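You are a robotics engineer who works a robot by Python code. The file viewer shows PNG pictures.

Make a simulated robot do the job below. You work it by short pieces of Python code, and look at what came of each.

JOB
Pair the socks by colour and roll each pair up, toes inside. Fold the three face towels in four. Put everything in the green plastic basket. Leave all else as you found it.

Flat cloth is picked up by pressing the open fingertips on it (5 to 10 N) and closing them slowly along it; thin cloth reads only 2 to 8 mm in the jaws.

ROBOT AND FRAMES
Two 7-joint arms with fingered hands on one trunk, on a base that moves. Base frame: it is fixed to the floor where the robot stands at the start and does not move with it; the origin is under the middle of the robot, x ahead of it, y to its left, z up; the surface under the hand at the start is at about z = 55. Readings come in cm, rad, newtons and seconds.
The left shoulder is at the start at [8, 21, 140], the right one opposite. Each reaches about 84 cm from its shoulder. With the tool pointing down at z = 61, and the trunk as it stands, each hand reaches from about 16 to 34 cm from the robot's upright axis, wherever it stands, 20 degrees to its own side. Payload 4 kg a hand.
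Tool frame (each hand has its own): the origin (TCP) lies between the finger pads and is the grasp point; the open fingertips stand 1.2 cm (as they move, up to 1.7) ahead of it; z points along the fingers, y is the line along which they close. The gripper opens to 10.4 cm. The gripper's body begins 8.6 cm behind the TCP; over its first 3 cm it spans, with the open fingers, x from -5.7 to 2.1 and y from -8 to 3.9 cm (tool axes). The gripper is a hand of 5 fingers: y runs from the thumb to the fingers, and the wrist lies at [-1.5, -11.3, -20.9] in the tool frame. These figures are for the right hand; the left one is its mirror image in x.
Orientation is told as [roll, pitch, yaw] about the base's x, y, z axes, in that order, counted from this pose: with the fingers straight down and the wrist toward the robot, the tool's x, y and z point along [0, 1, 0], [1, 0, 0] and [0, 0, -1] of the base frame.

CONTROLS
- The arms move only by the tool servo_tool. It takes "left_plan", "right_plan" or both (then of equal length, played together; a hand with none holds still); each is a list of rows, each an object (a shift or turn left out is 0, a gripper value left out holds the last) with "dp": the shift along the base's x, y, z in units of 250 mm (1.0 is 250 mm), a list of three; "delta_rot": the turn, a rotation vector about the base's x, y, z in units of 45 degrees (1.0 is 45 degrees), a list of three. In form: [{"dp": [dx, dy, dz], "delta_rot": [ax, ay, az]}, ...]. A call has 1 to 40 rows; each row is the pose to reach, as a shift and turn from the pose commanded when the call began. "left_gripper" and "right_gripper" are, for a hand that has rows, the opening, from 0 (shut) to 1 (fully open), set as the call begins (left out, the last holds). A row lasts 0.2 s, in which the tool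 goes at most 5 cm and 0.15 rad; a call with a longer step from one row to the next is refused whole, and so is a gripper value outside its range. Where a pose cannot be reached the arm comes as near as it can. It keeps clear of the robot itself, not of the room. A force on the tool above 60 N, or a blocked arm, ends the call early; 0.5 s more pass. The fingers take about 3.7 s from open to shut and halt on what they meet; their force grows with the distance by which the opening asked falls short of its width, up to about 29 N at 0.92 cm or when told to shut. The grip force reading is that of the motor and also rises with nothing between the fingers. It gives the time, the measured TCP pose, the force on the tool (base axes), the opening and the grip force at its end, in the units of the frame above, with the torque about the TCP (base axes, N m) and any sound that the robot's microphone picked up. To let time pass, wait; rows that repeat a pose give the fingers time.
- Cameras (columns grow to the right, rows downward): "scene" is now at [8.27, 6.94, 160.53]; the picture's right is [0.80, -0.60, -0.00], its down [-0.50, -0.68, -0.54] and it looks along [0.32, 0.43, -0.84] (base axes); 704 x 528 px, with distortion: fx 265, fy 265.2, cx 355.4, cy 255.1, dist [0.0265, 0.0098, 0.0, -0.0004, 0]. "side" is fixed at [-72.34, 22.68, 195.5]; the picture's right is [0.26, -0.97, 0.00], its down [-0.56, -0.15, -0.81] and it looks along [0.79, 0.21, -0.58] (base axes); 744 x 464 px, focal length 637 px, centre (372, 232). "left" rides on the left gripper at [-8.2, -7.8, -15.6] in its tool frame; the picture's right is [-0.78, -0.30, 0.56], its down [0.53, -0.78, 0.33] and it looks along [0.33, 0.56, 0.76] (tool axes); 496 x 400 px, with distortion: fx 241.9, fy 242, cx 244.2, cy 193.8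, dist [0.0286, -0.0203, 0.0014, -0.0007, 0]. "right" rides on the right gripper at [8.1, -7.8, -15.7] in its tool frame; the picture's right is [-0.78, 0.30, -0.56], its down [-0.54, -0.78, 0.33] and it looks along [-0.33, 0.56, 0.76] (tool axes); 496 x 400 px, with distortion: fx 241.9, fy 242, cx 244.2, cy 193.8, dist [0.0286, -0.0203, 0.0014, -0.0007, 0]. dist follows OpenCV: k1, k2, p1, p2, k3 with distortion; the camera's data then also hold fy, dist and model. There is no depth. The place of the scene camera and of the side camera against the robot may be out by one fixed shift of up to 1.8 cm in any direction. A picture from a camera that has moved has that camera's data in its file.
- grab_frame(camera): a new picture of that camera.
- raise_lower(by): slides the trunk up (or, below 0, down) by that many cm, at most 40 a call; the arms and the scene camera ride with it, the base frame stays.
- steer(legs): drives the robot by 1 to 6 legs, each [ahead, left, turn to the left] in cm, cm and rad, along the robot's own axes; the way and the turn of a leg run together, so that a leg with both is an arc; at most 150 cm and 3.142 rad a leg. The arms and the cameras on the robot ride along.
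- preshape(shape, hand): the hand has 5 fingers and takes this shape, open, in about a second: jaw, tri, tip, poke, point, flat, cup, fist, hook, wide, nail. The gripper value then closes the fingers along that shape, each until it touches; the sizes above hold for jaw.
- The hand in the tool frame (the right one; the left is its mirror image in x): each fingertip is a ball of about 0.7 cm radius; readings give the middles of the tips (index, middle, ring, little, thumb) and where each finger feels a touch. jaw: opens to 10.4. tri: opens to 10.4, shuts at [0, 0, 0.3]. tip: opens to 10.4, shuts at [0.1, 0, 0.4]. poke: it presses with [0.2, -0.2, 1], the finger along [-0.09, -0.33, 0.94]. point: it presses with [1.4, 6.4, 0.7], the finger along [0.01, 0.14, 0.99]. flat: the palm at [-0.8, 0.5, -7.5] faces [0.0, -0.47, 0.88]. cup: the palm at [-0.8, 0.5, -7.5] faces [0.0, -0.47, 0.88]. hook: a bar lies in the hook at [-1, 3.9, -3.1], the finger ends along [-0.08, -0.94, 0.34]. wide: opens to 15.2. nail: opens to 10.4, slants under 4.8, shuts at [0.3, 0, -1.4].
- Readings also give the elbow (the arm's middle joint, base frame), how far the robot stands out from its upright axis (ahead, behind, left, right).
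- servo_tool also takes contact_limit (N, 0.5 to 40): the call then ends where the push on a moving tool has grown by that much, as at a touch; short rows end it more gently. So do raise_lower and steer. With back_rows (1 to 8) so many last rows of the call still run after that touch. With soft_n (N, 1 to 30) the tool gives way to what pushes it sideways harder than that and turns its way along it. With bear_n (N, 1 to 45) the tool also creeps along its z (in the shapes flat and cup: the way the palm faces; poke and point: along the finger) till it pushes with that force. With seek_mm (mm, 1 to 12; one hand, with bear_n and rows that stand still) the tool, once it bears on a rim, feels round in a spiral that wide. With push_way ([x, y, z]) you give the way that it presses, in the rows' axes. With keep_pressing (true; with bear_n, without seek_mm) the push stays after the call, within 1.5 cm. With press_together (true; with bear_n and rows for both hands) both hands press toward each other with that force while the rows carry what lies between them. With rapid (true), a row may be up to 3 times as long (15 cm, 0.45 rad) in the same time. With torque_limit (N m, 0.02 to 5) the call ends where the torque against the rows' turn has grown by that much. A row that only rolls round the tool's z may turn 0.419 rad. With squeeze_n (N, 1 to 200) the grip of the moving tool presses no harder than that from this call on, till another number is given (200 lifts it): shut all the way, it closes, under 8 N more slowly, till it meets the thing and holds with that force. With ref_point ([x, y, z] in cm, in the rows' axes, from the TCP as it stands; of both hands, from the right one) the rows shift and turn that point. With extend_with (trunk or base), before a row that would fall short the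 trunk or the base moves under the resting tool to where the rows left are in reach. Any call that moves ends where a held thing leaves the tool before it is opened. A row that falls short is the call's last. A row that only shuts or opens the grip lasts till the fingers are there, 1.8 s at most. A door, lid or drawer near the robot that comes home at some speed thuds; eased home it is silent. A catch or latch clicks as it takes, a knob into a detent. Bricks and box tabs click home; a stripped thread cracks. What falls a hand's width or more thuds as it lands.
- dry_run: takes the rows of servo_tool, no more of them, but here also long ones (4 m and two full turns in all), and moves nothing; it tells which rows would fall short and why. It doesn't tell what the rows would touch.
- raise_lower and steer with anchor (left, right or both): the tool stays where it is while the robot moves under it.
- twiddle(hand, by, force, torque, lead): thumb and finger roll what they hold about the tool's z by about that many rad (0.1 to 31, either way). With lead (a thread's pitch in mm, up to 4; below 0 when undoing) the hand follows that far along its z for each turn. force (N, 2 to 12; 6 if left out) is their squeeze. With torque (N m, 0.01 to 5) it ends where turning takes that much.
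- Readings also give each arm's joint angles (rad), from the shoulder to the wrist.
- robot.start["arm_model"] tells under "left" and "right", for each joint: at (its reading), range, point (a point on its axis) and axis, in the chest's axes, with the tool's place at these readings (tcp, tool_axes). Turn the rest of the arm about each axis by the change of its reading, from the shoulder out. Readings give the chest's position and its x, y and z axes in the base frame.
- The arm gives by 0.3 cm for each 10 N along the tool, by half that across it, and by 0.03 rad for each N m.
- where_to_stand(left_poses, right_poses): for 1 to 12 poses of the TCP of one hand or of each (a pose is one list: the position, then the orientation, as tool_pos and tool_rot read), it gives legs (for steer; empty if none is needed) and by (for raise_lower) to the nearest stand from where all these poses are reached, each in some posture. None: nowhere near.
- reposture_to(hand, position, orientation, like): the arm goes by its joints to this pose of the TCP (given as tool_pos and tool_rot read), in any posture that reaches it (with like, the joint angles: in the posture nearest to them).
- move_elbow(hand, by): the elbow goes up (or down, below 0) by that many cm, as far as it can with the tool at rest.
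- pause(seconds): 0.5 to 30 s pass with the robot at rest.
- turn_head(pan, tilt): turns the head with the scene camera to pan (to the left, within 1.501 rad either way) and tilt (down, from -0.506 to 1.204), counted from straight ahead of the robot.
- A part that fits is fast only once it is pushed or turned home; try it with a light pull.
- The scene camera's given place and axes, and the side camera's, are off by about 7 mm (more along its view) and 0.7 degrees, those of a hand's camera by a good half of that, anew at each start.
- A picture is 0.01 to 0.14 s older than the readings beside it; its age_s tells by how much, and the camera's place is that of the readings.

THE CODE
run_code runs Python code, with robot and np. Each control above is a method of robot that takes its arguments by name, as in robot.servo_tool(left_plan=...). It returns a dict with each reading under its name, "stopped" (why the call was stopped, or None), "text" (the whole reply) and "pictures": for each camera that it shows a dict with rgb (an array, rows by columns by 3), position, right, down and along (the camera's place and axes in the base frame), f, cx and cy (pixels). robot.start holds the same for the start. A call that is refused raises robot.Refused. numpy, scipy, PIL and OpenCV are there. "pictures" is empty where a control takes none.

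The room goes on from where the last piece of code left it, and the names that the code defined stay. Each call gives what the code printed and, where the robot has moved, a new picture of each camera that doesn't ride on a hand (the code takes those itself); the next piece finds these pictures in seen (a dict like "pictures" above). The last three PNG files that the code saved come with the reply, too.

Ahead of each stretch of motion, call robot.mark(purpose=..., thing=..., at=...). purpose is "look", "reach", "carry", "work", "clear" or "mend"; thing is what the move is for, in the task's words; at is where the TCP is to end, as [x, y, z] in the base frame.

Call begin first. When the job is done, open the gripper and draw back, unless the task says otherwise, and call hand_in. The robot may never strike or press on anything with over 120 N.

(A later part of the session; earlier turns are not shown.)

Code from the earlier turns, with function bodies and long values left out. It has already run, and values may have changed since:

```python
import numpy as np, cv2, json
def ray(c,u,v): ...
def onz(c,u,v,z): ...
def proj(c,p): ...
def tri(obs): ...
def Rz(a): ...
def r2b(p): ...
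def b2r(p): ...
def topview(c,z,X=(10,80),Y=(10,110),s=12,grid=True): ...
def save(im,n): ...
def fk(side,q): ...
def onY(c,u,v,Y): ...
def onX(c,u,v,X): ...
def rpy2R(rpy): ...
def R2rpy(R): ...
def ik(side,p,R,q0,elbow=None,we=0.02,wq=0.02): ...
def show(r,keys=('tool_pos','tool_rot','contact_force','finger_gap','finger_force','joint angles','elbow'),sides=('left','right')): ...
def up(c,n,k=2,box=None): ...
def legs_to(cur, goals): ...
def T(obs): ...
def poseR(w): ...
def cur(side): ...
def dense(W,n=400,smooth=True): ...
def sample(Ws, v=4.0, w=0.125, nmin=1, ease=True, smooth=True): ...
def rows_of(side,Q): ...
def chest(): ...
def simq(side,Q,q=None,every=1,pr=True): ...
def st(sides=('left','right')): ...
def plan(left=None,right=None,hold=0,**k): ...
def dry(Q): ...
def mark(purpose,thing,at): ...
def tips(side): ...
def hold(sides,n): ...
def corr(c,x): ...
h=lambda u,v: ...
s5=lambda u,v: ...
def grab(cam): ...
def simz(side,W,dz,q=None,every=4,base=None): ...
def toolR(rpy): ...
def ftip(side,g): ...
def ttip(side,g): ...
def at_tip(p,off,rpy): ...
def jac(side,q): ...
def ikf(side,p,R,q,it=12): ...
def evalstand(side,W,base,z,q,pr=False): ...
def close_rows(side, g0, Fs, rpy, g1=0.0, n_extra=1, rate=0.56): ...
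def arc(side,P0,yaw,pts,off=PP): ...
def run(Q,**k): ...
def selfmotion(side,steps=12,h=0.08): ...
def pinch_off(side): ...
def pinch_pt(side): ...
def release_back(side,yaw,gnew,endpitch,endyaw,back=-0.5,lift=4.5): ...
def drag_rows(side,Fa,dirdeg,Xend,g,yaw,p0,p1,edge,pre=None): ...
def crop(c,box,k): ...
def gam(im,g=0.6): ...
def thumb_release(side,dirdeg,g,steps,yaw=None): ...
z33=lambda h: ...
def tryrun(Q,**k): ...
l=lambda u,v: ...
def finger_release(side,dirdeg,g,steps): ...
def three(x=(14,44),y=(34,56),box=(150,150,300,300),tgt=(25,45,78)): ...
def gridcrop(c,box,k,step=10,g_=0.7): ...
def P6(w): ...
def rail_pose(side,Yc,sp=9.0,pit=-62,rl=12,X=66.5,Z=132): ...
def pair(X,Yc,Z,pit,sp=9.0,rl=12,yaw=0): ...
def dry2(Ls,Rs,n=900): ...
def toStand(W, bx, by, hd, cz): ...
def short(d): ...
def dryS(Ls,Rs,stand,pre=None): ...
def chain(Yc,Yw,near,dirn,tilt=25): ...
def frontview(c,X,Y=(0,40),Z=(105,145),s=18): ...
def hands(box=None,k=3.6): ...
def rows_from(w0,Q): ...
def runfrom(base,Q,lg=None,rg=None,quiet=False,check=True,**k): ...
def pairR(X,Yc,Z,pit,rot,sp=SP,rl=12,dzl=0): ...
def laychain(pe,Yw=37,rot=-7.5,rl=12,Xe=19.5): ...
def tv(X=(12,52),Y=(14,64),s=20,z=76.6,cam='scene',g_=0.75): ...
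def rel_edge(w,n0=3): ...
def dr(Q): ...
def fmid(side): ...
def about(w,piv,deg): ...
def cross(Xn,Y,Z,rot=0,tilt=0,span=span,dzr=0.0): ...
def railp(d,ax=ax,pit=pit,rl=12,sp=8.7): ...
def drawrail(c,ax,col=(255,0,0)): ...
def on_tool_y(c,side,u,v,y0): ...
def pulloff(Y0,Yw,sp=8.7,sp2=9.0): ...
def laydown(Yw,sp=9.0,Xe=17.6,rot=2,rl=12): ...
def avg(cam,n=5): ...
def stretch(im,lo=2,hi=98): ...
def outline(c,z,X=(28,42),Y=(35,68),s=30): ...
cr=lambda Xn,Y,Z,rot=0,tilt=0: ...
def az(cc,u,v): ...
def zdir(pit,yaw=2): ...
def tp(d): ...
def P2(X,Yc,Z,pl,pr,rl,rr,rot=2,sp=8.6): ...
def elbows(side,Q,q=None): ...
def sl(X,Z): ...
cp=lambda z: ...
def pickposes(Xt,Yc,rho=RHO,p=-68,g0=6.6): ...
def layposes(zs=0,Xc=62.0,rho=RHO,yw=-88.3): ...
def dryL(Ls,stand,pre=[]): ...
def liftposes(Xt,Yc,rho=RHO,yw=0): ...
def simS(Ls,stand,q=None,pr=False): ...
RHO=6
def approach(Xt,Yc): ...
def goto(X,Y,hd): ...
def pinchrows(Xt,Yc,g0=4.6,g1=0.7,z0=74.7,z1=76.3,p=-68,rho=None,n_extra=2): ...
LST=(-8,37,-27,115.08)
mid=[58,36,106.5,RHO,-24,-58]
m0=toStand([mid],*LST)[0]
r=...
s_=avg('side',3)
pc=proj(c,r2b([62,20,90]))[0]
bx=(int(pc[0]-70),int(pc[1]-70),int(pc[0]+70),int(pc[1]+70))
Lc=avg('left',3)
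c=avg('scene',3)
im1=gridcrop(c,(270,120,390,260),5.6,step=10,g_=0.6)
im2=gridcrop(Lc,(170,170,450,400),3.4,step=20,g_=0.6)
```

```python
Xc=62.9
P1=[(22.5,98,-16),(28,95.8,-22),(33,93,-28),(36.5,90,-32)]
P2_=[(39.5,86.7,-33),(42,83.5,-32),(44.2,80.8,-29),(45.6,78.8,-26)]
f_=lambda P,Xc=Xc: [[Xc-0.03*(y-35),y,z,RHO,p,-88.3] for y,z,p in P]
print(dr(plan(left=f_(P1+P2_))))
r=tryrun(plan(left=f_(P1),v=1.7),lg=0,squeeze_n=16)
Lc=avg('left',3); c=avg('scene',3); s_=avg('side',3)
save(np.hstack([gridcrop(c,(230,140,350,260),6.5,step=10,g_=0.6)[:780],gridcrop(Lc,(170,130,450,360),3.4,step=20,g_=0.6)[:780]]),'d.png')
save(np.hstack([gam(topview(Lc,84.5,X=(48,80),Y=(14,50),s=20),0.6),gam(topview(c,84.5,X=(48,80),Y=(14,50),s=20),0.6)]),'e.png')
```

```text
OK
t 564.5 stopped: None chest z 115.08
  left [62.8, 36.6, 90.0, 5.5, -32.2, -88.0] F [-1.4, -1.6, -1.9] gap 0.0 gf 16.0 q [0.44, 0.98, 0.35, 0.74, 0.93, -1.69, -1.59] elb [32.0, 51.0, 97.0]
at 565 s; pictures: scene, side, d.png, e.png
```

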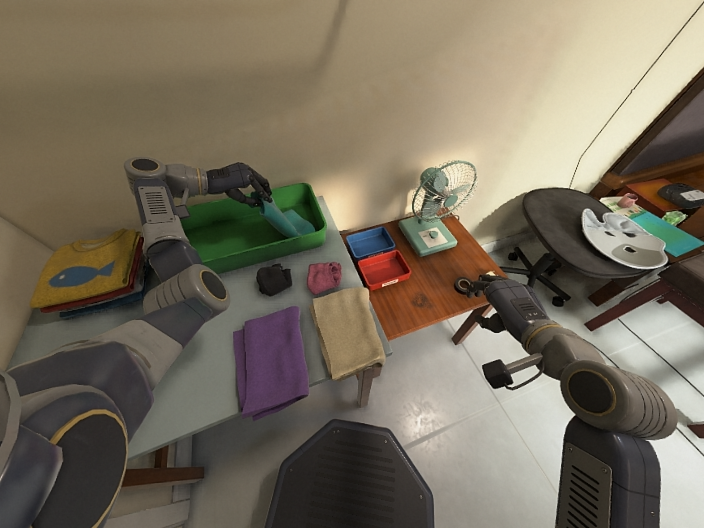

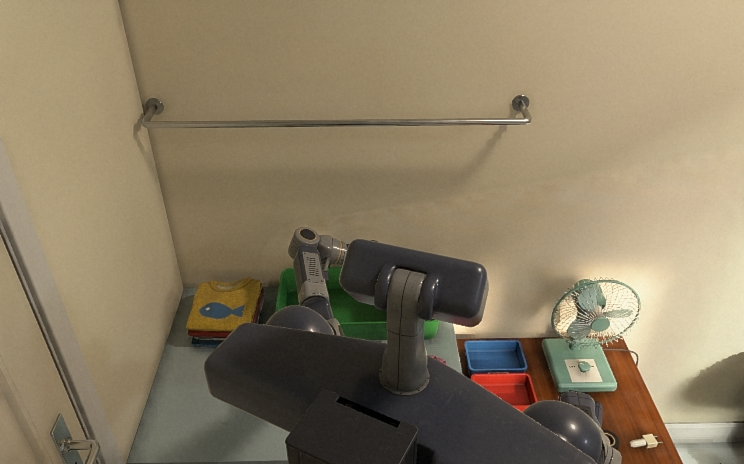

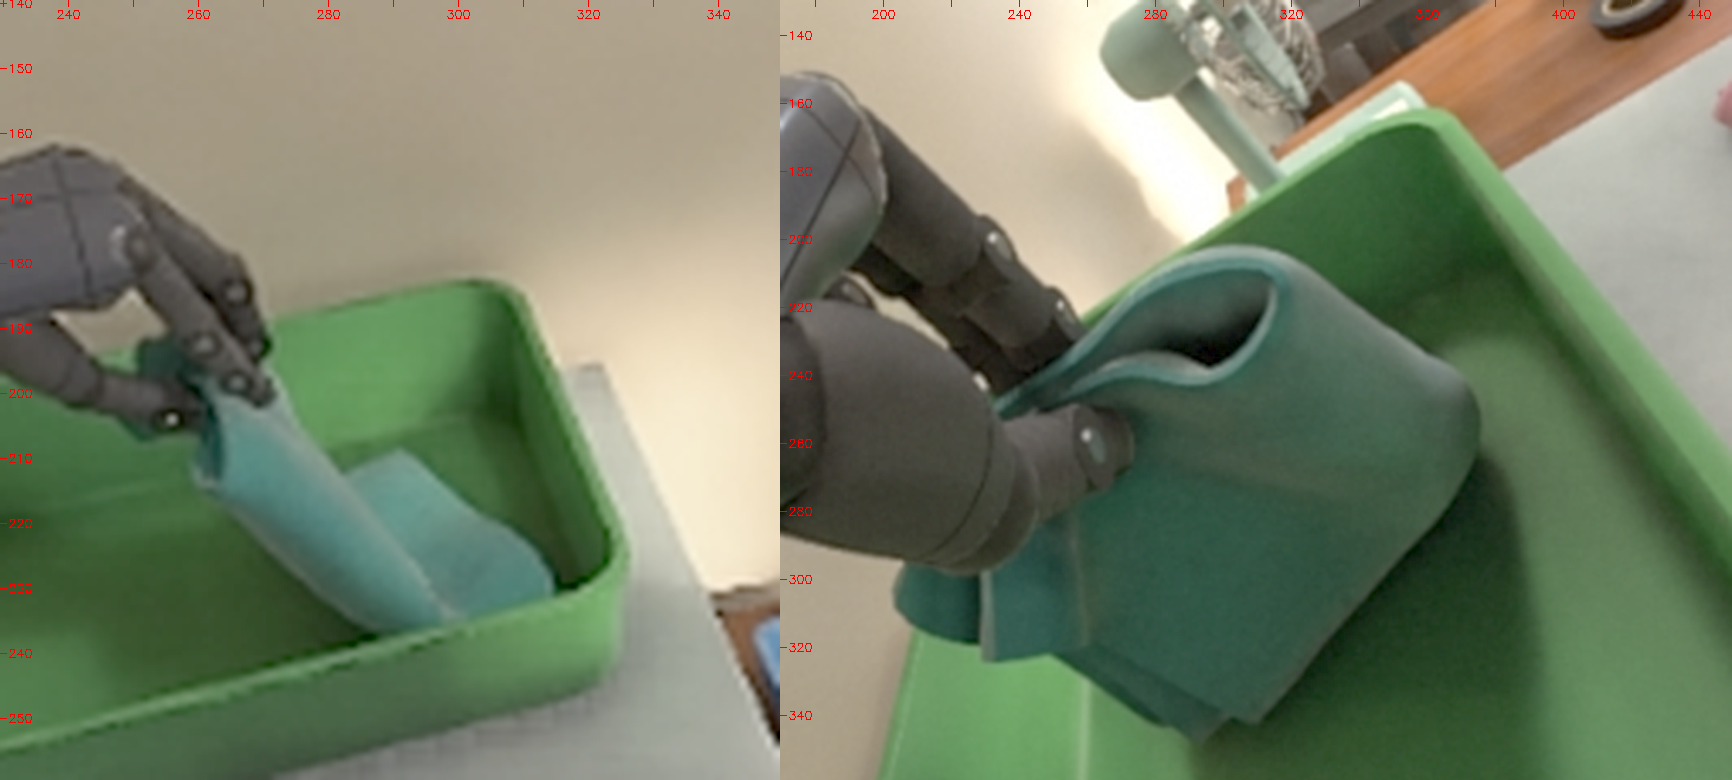

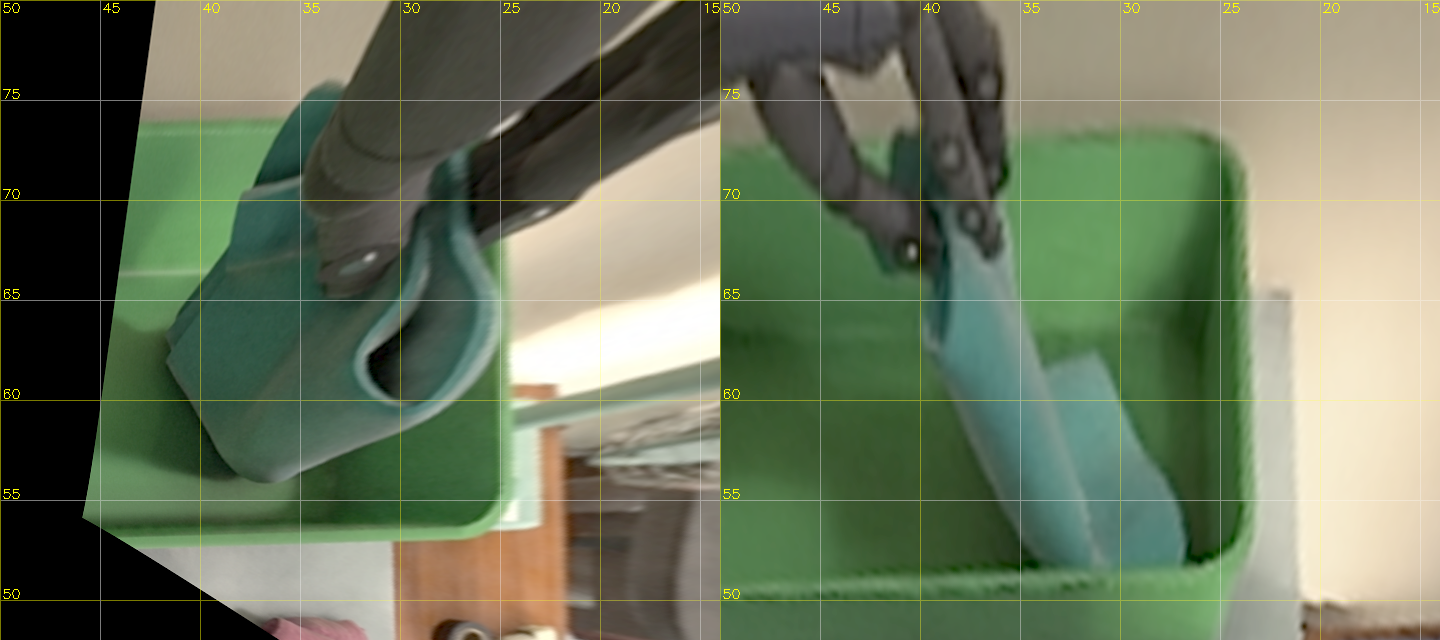

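```python
P2_=[(40,87,-33),(43,83.8,-33),(45.4,80.9,-31),(46.9,78.8,-29)]
r=tryrun(plan(left=f_(P2_),v=1.3),lg=0,squeeze_n=16)
Lc=avg('left',3); c=avg('scene',3); s_=avg('side',3)
save(np.hstack([gridcrop(c,(200,160,340,280),6.5,step=10,g_=0.6)[:780],gridcrop(Lc,(170,130,450,360),3.4,step=20,g_=0.6)[:780]]),'d.png')
save(np.hstack([gam(topview(Lc,78,X=(48,80),Y=(20,56),s=20),0.6),gam(topview(c,78,X=(48,80),Y=(20,56),s=20),0.6)]),'e.png')
print(b2r(tips('left')).round(1).tolist())
```

```text
t 567.7 stopped: None chest z 115.09
  left [62.6, 46.9, 78.9, 6.4, -29.0, -88.6] F [0.6, -2.7, 2.6] gap 0.0 gf 16.3 q [0.71, 1.06, 0.3, 0.23, 0.85, -1.61, -2.02] elb [33.0, 58.0, 99.0]
[[62.2, 46.2, 78.7], [63.7, 46.5, 78.8], [65.2, 47.2, 79.1], [66.6, 47.6, 80.5], [62.3, 48.0, 77.8]]
at 568 s; pictures: scene, side, d.png, e.png
```

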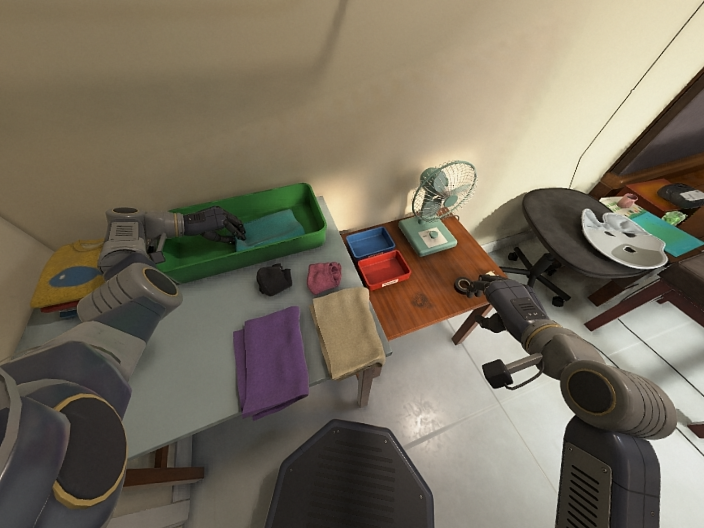

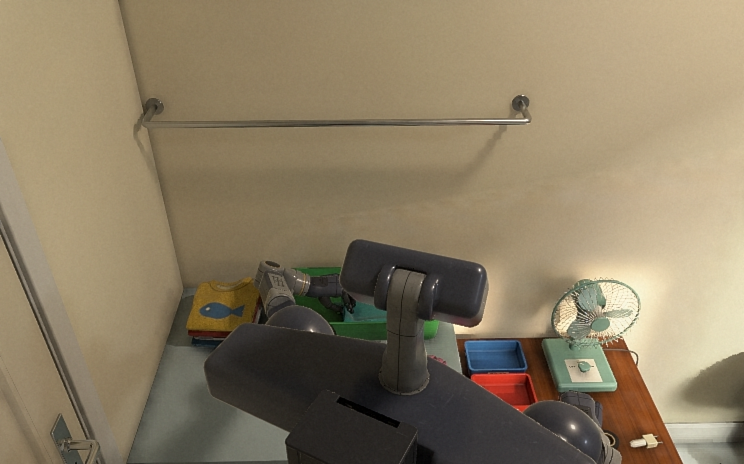

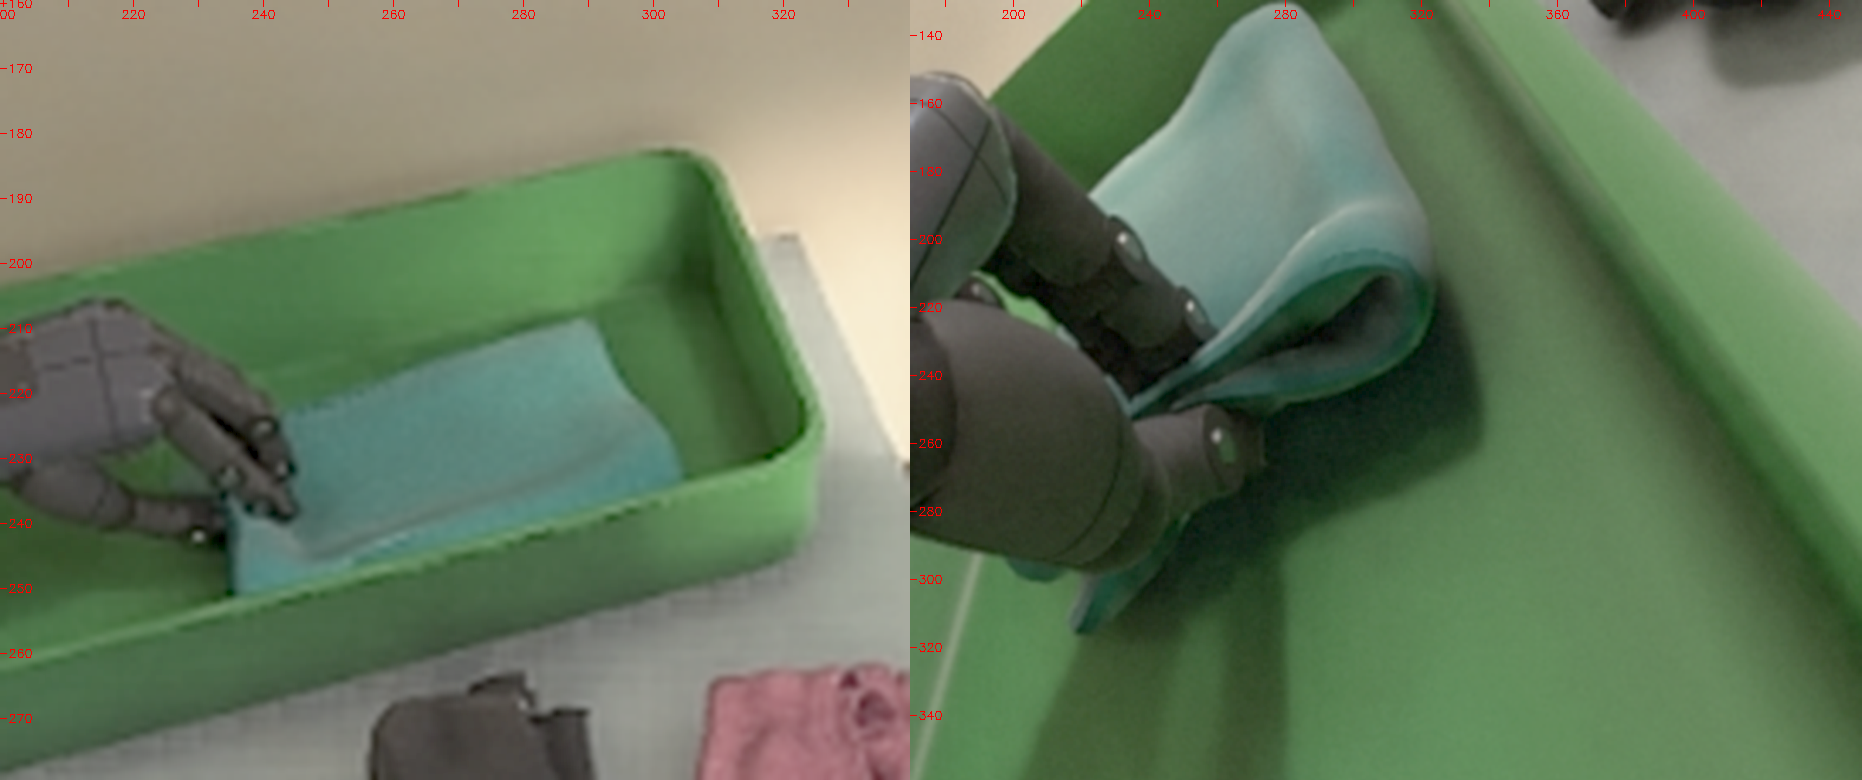

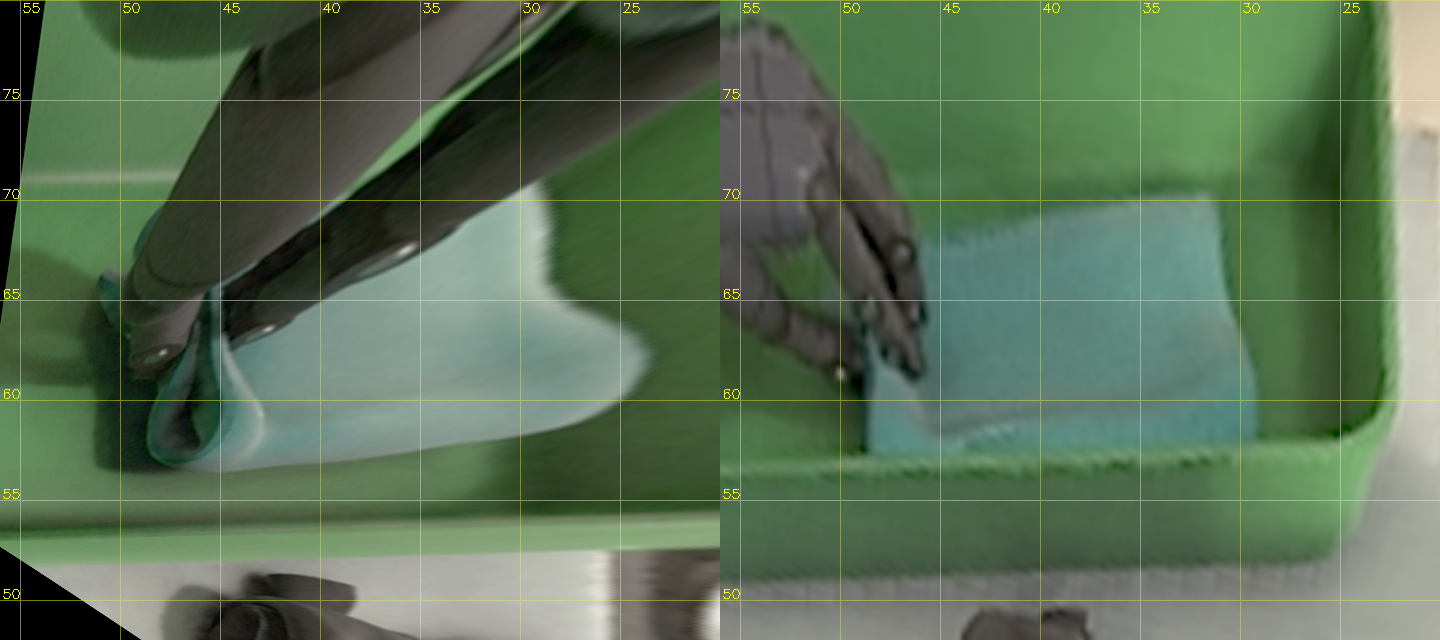

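```python
def release_path(nextpose):
    w=cur('left')
    Q1=np.array([w+np.array(d) for d in [[0,0.1,0.15,0,0.5,0],[0,0.3,0.35,0,1,0],[0,0.55,0.6,0,2,0],[0,0.85,0.9,0,3,0],[0,1.2,1.3,0,4,0],[-0.1,1.5,2.0,0,5,0],[-0.2,1.7,3.2,0,6,0],[-0.4,1.7,5.2,0,8,0]]])
    Q2=sample({'left':[Q1[-1],[59,w[1]+1.5,93,RHO,-18,-72],[49,50,94,RHO,-14,-40],nextpose]})['left']
    return {'left':np.vstack([Q1,Q2])}
BST=(-21.5,3.3,-14.7,115.08)
nxt=toStand([[21.3,26.4,88,RHO,-12,0]],*BST)[0]; print(np.round(nxt,1))
Q=release_path(nxt); el,q=elbows('left',Q['left']); print(el[:,2].min(),q.round(2))
mark('clear','teal face towel',nxt)
r=tryrun(Q,lg=3.8)
Lc=avg('left',3); c=avg('scene',3); s_=avg('side',3)
save(np.hstack([gridcrop(c,(200,160,340,280),6.5,step=10,g_=0.6)[:780],gridcrop(Lc,(200,0,496,260),3,step=20,g_=0.6)[:780]]),'d.png')
save(np.hstack([gam(topview(Lc,78,X=(48,80),Y=(20,56),s=20),0.6),gam(topview(c,78,X=(48,80),Y=(20,56),s=20),0.6)]),'e.png')
```

```text
[ 38.6  50.2  88.    6.  -12.  -12.2]
85.08575727941684 [ 0.25 -0.19  0.24  2.43  0.12 -1.38 -0.2 ]
t 572.4 stopped: None chest z 115.09
  left [38.5, 50.1, 88.0, 5.9, -12.1, -12.3] F [1.3, -1.0, -0.5] gap 3.79 gf 0.1 q [0.24, -0.21, 0.24, 2.44, 0.12, -1.37, -0.19] elb [1.0, 54.0, 86.0]
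at 572 s; pictures: scene, side, d.png, e.png
```

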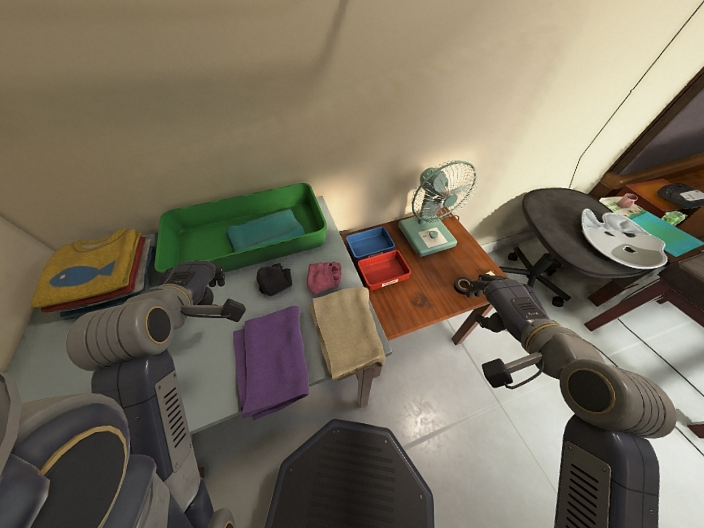

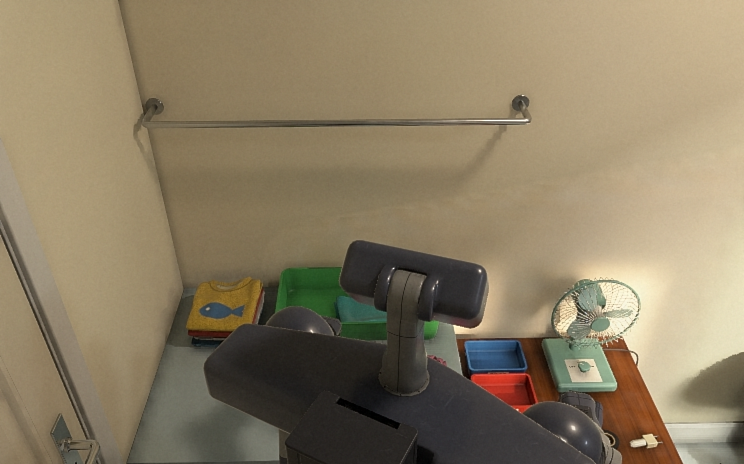

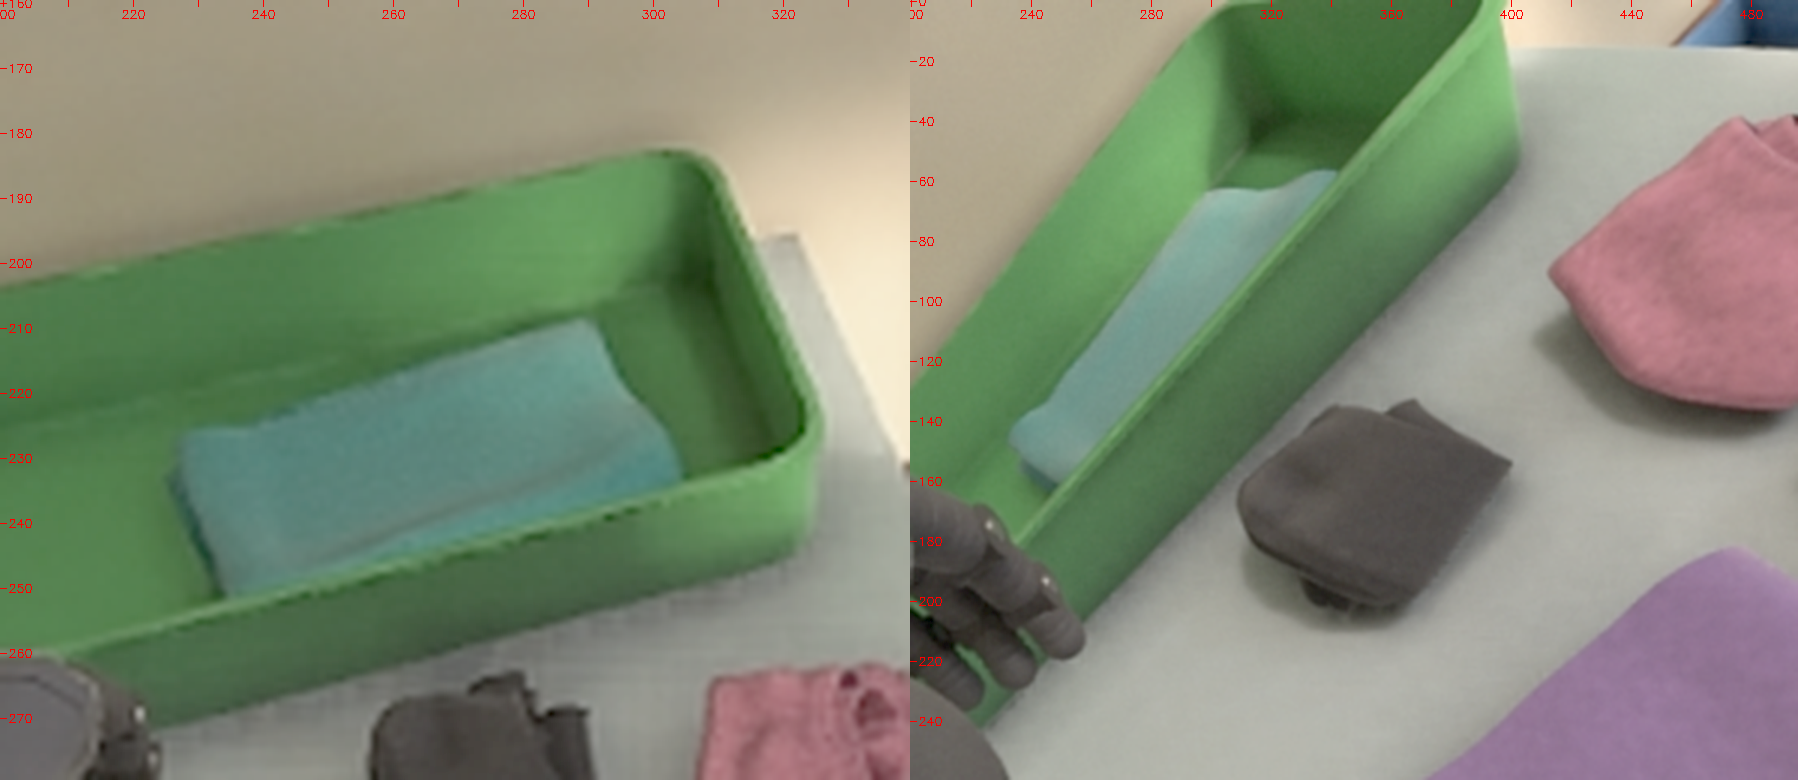

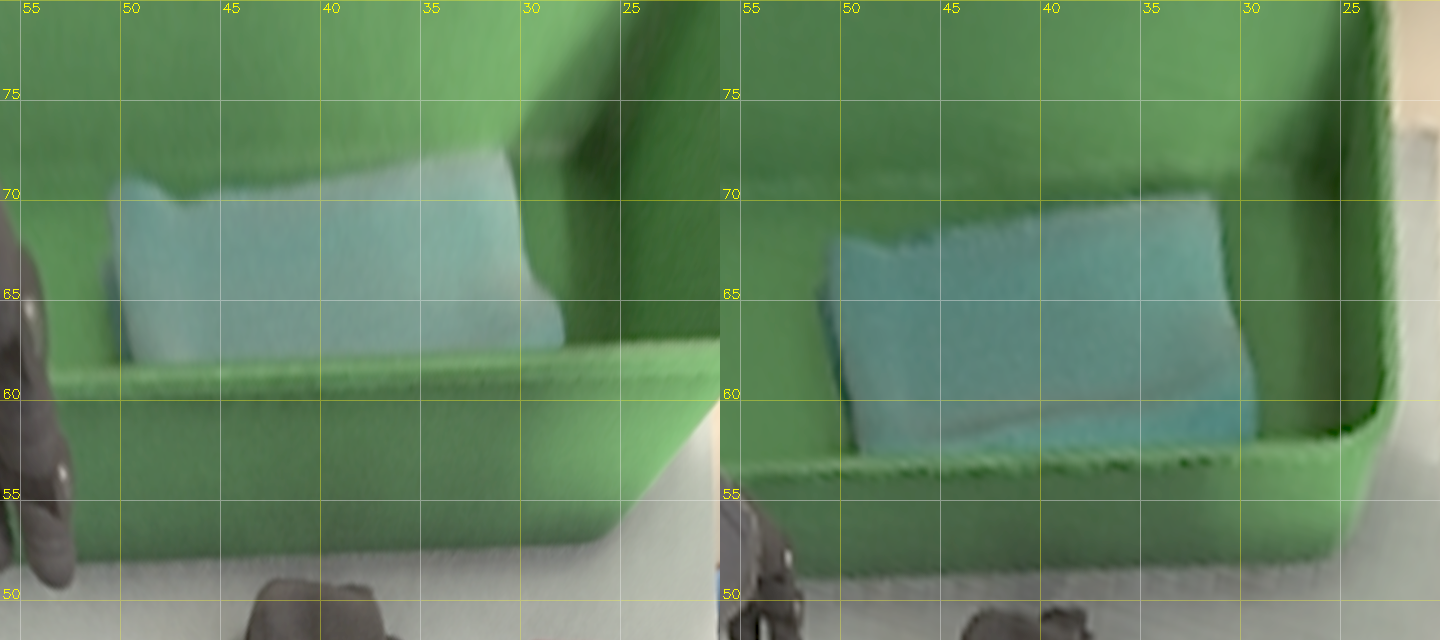

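```python
import inspect
print(st())
```

```text
t 572.4 stopped: None chest z 115.09
  left [38.5, 50.1, 88.0, 5.9, -12.1, -12.3] F [1.3, -1.0, -0.5] gap 3.79 gf 0.1 q [0.24, -0.21, 0.24, 2.44, 0.12, -1.37, -0.19] elb [1.0, 54.0, 86.0]
  right [19.2, 1.1, 88.1, 0.1, -23.8, -10.8] F [-0.8, -0.7, -1.2] gap 3.25 gf 0.0 q [-0.25, -0.29, 0.51, 2.32, 0.61, -1.09, -0.45] elb [-20.0, 18.0, 87.0]
None
at 572 s; pictures: none, as the robot has not moved
```

```python
c=avg('scene',4); s_=avg('side',4)
save(cv2.resize(c['rgb'],None,fx=1.6,fy=1.6,interpolation=cv2.INTER_CUBIC),'a.png')
save(topview(c,77.5,X=(10,80),Y=(10,75),s=13),'b.png')
save(cv2.resize(s_['rgb'],None,fx=1.6,fy=1.6,interpolation=cv2.INTER_CUBIC),'c.png')
```

```text
at 572 s; pictures: a.png, b.png, c.png
```

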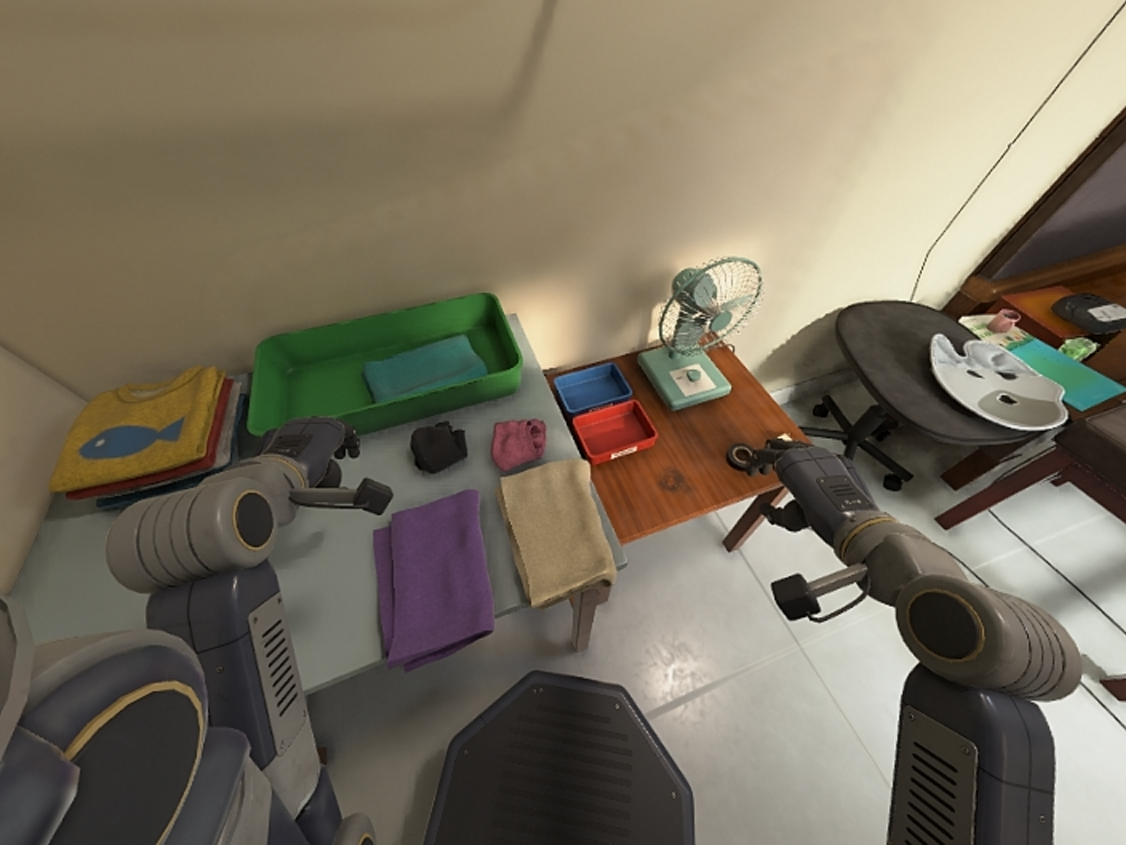

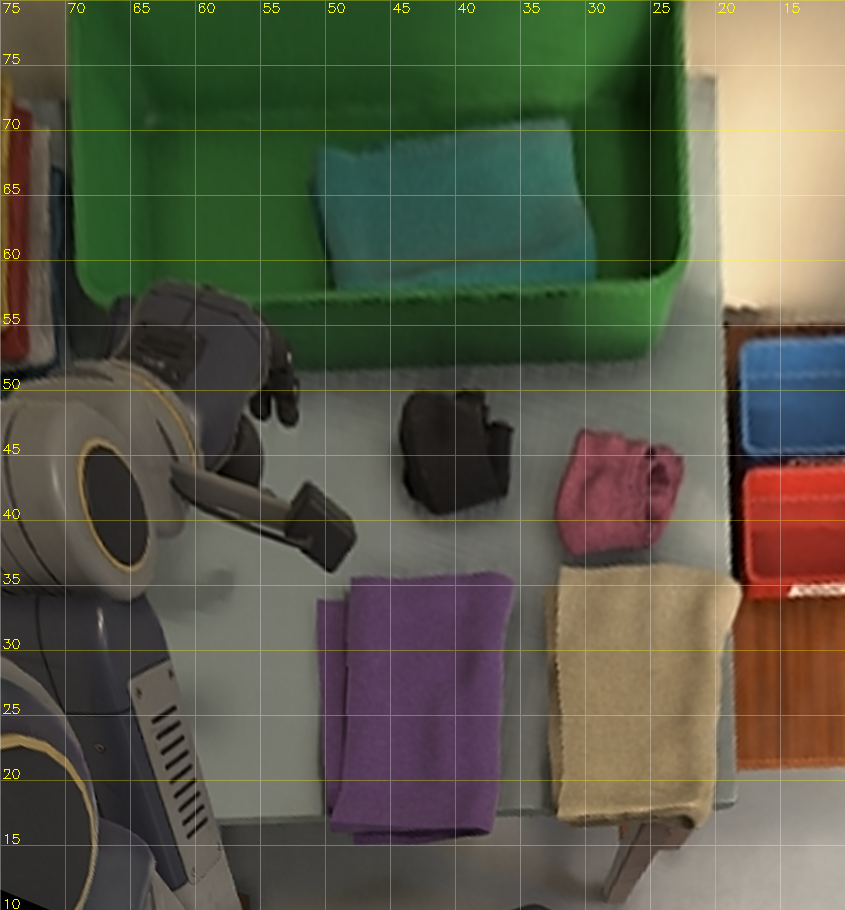

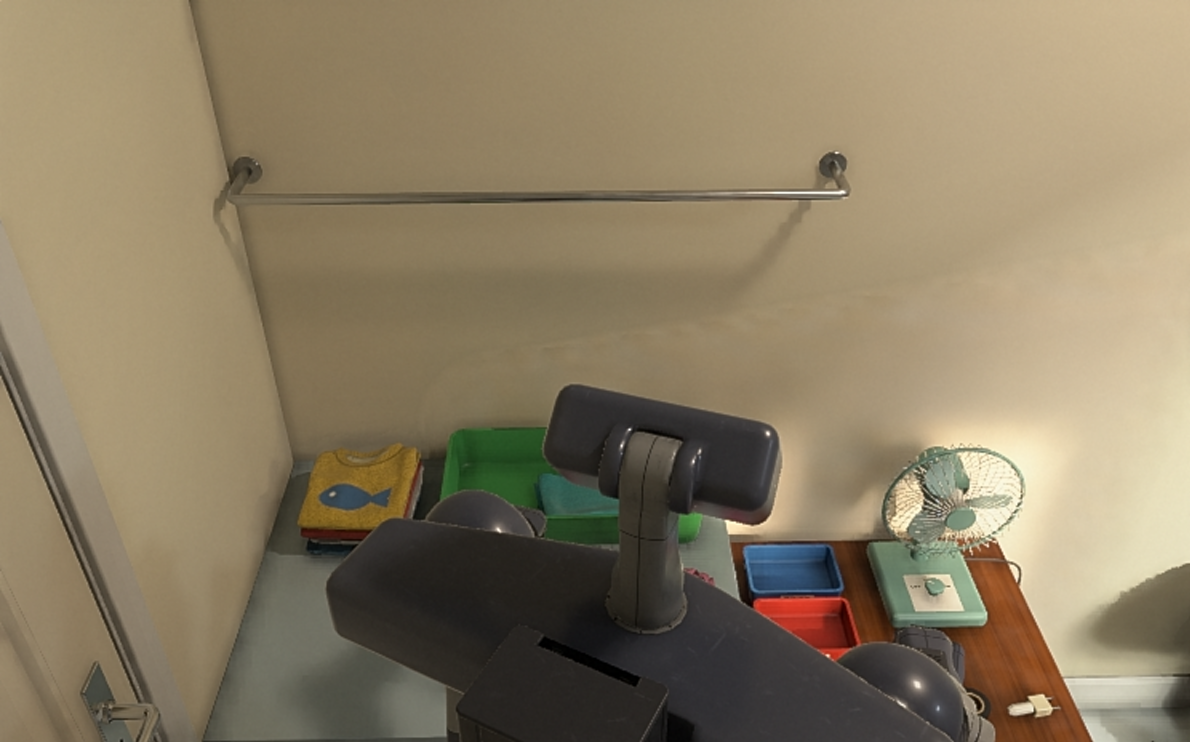

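```python
Xt,Yc=19.1,26.4
mark('reach','beige face towel',[Xt-1,Yc,77])
goto(*BST[:3]); st()
c=avg('scene',4); l_=avg('left',3)
save(topview(c,77.5,X=(8,55),Y=(10,60),s=16),'b.png')
save(topview(l_,77.5,X=(8,55),Y=(10,60),s=16),'c.png')
```

```text
base [-21.5   3.8   0. ] -14.9 None
t 574.8 stopped: None chest z 115.08
  left [21.3, 26.2, 87.9, 5.8, -12.0, -0.3] F [0.1, -0.8, -1.3] gap 3.79 gf 0.1 q [0.24, -0.2, 0.24, 2.43, 0.12, -1.37, -0.19] elb [-16.0, 22.0, 86.0]
  right [12.6, -25.8, 88.1, 0.1, -23.8, 1.3] F [-0.9, -1.3, -1.3] gap 3.25 gf 0.0 q [-0.25, -0.29, 0.51, 2.32, 0.61, -1.09, -0.45] elb [-30.0, -18.0, 87.0]
at 575 s; pictures: scene, side, b.png, c.png
```

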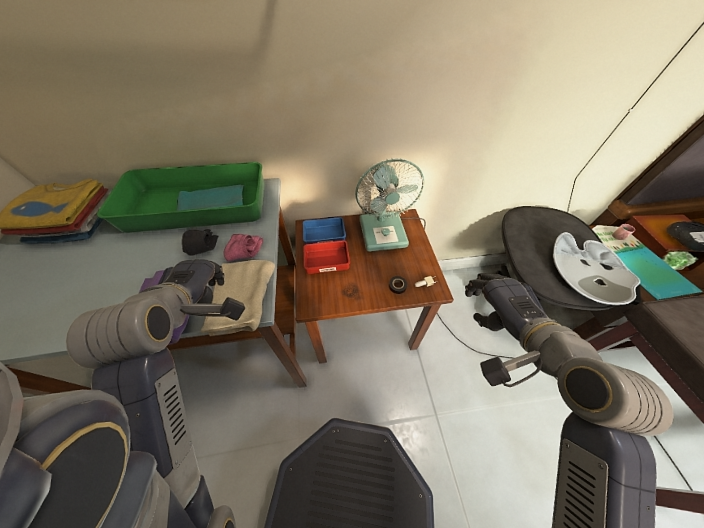

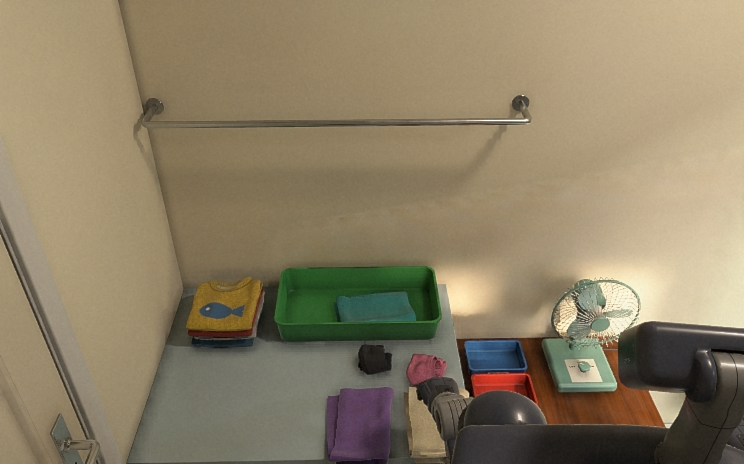

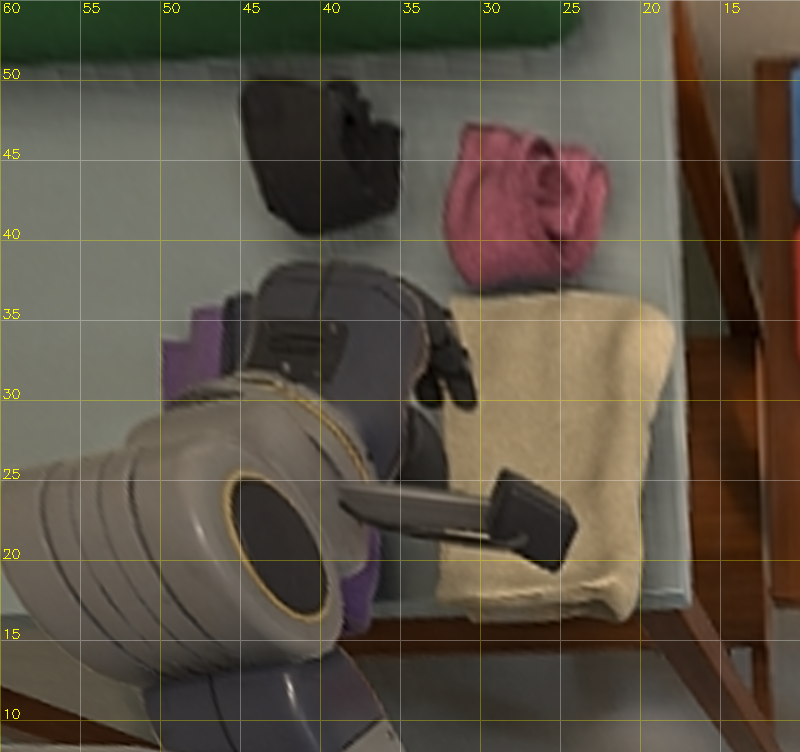

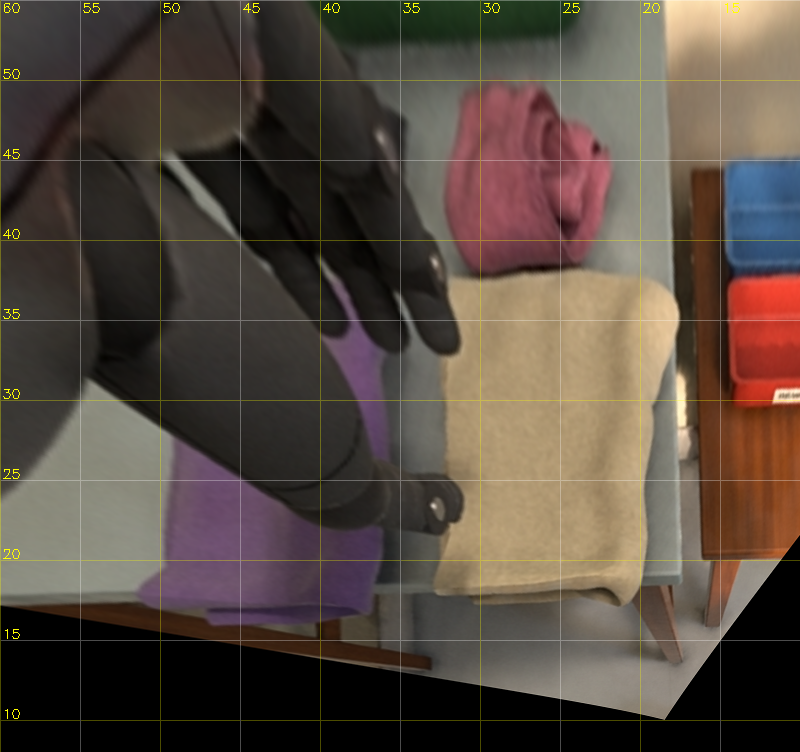

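```python
Yc=26.2
ap,opn,pin=approach(Xt,Yc)
print(np.round(ap,1))
r=tryrun(plan(left=ap[1:],v=3),lg=6.6)
l_=avg('left',4)
save(cv2.resize(gam(l_['rgb'],0.8),None,fx=2,fy=2,interpolation=cv2.INTER_CUBIC),'a.png')
save(frontview(l_,17.8,Y=(14,40),Z=(68,84),s=36),'b.png')
print(b2r(tips('left')).round(1))
```

```text
[[ 20.   26.2  86.    6.  -12.    0. ]
 [ 15.5  25.9  81.5   6.  -42.    2. ]
 [ 14.6  25.8  78.1   6.  -68.    2. ]]
t 580.0 stopped: None chest z 115.04
  left [14.7, 25.6, 78.1, 6.8, -68.0, 1.5] F [-0.1, 3.3, -0.2] gap 6.72 gf 0.0 q [1.38, -0.74, 0.05, 1.57, 2.16, -1.4, -2.48] elb [-18.0, 2.0, 94.0]
[[16.7 25.1 81.6]
 [16.4 26.7 81.7]
 [15.8 28.3 82. ]
 [14.5 29.7 82.5]
 [13.4 25.6 74.2]]
at 580 s; pictures: scene, side, a.png, b.png
```

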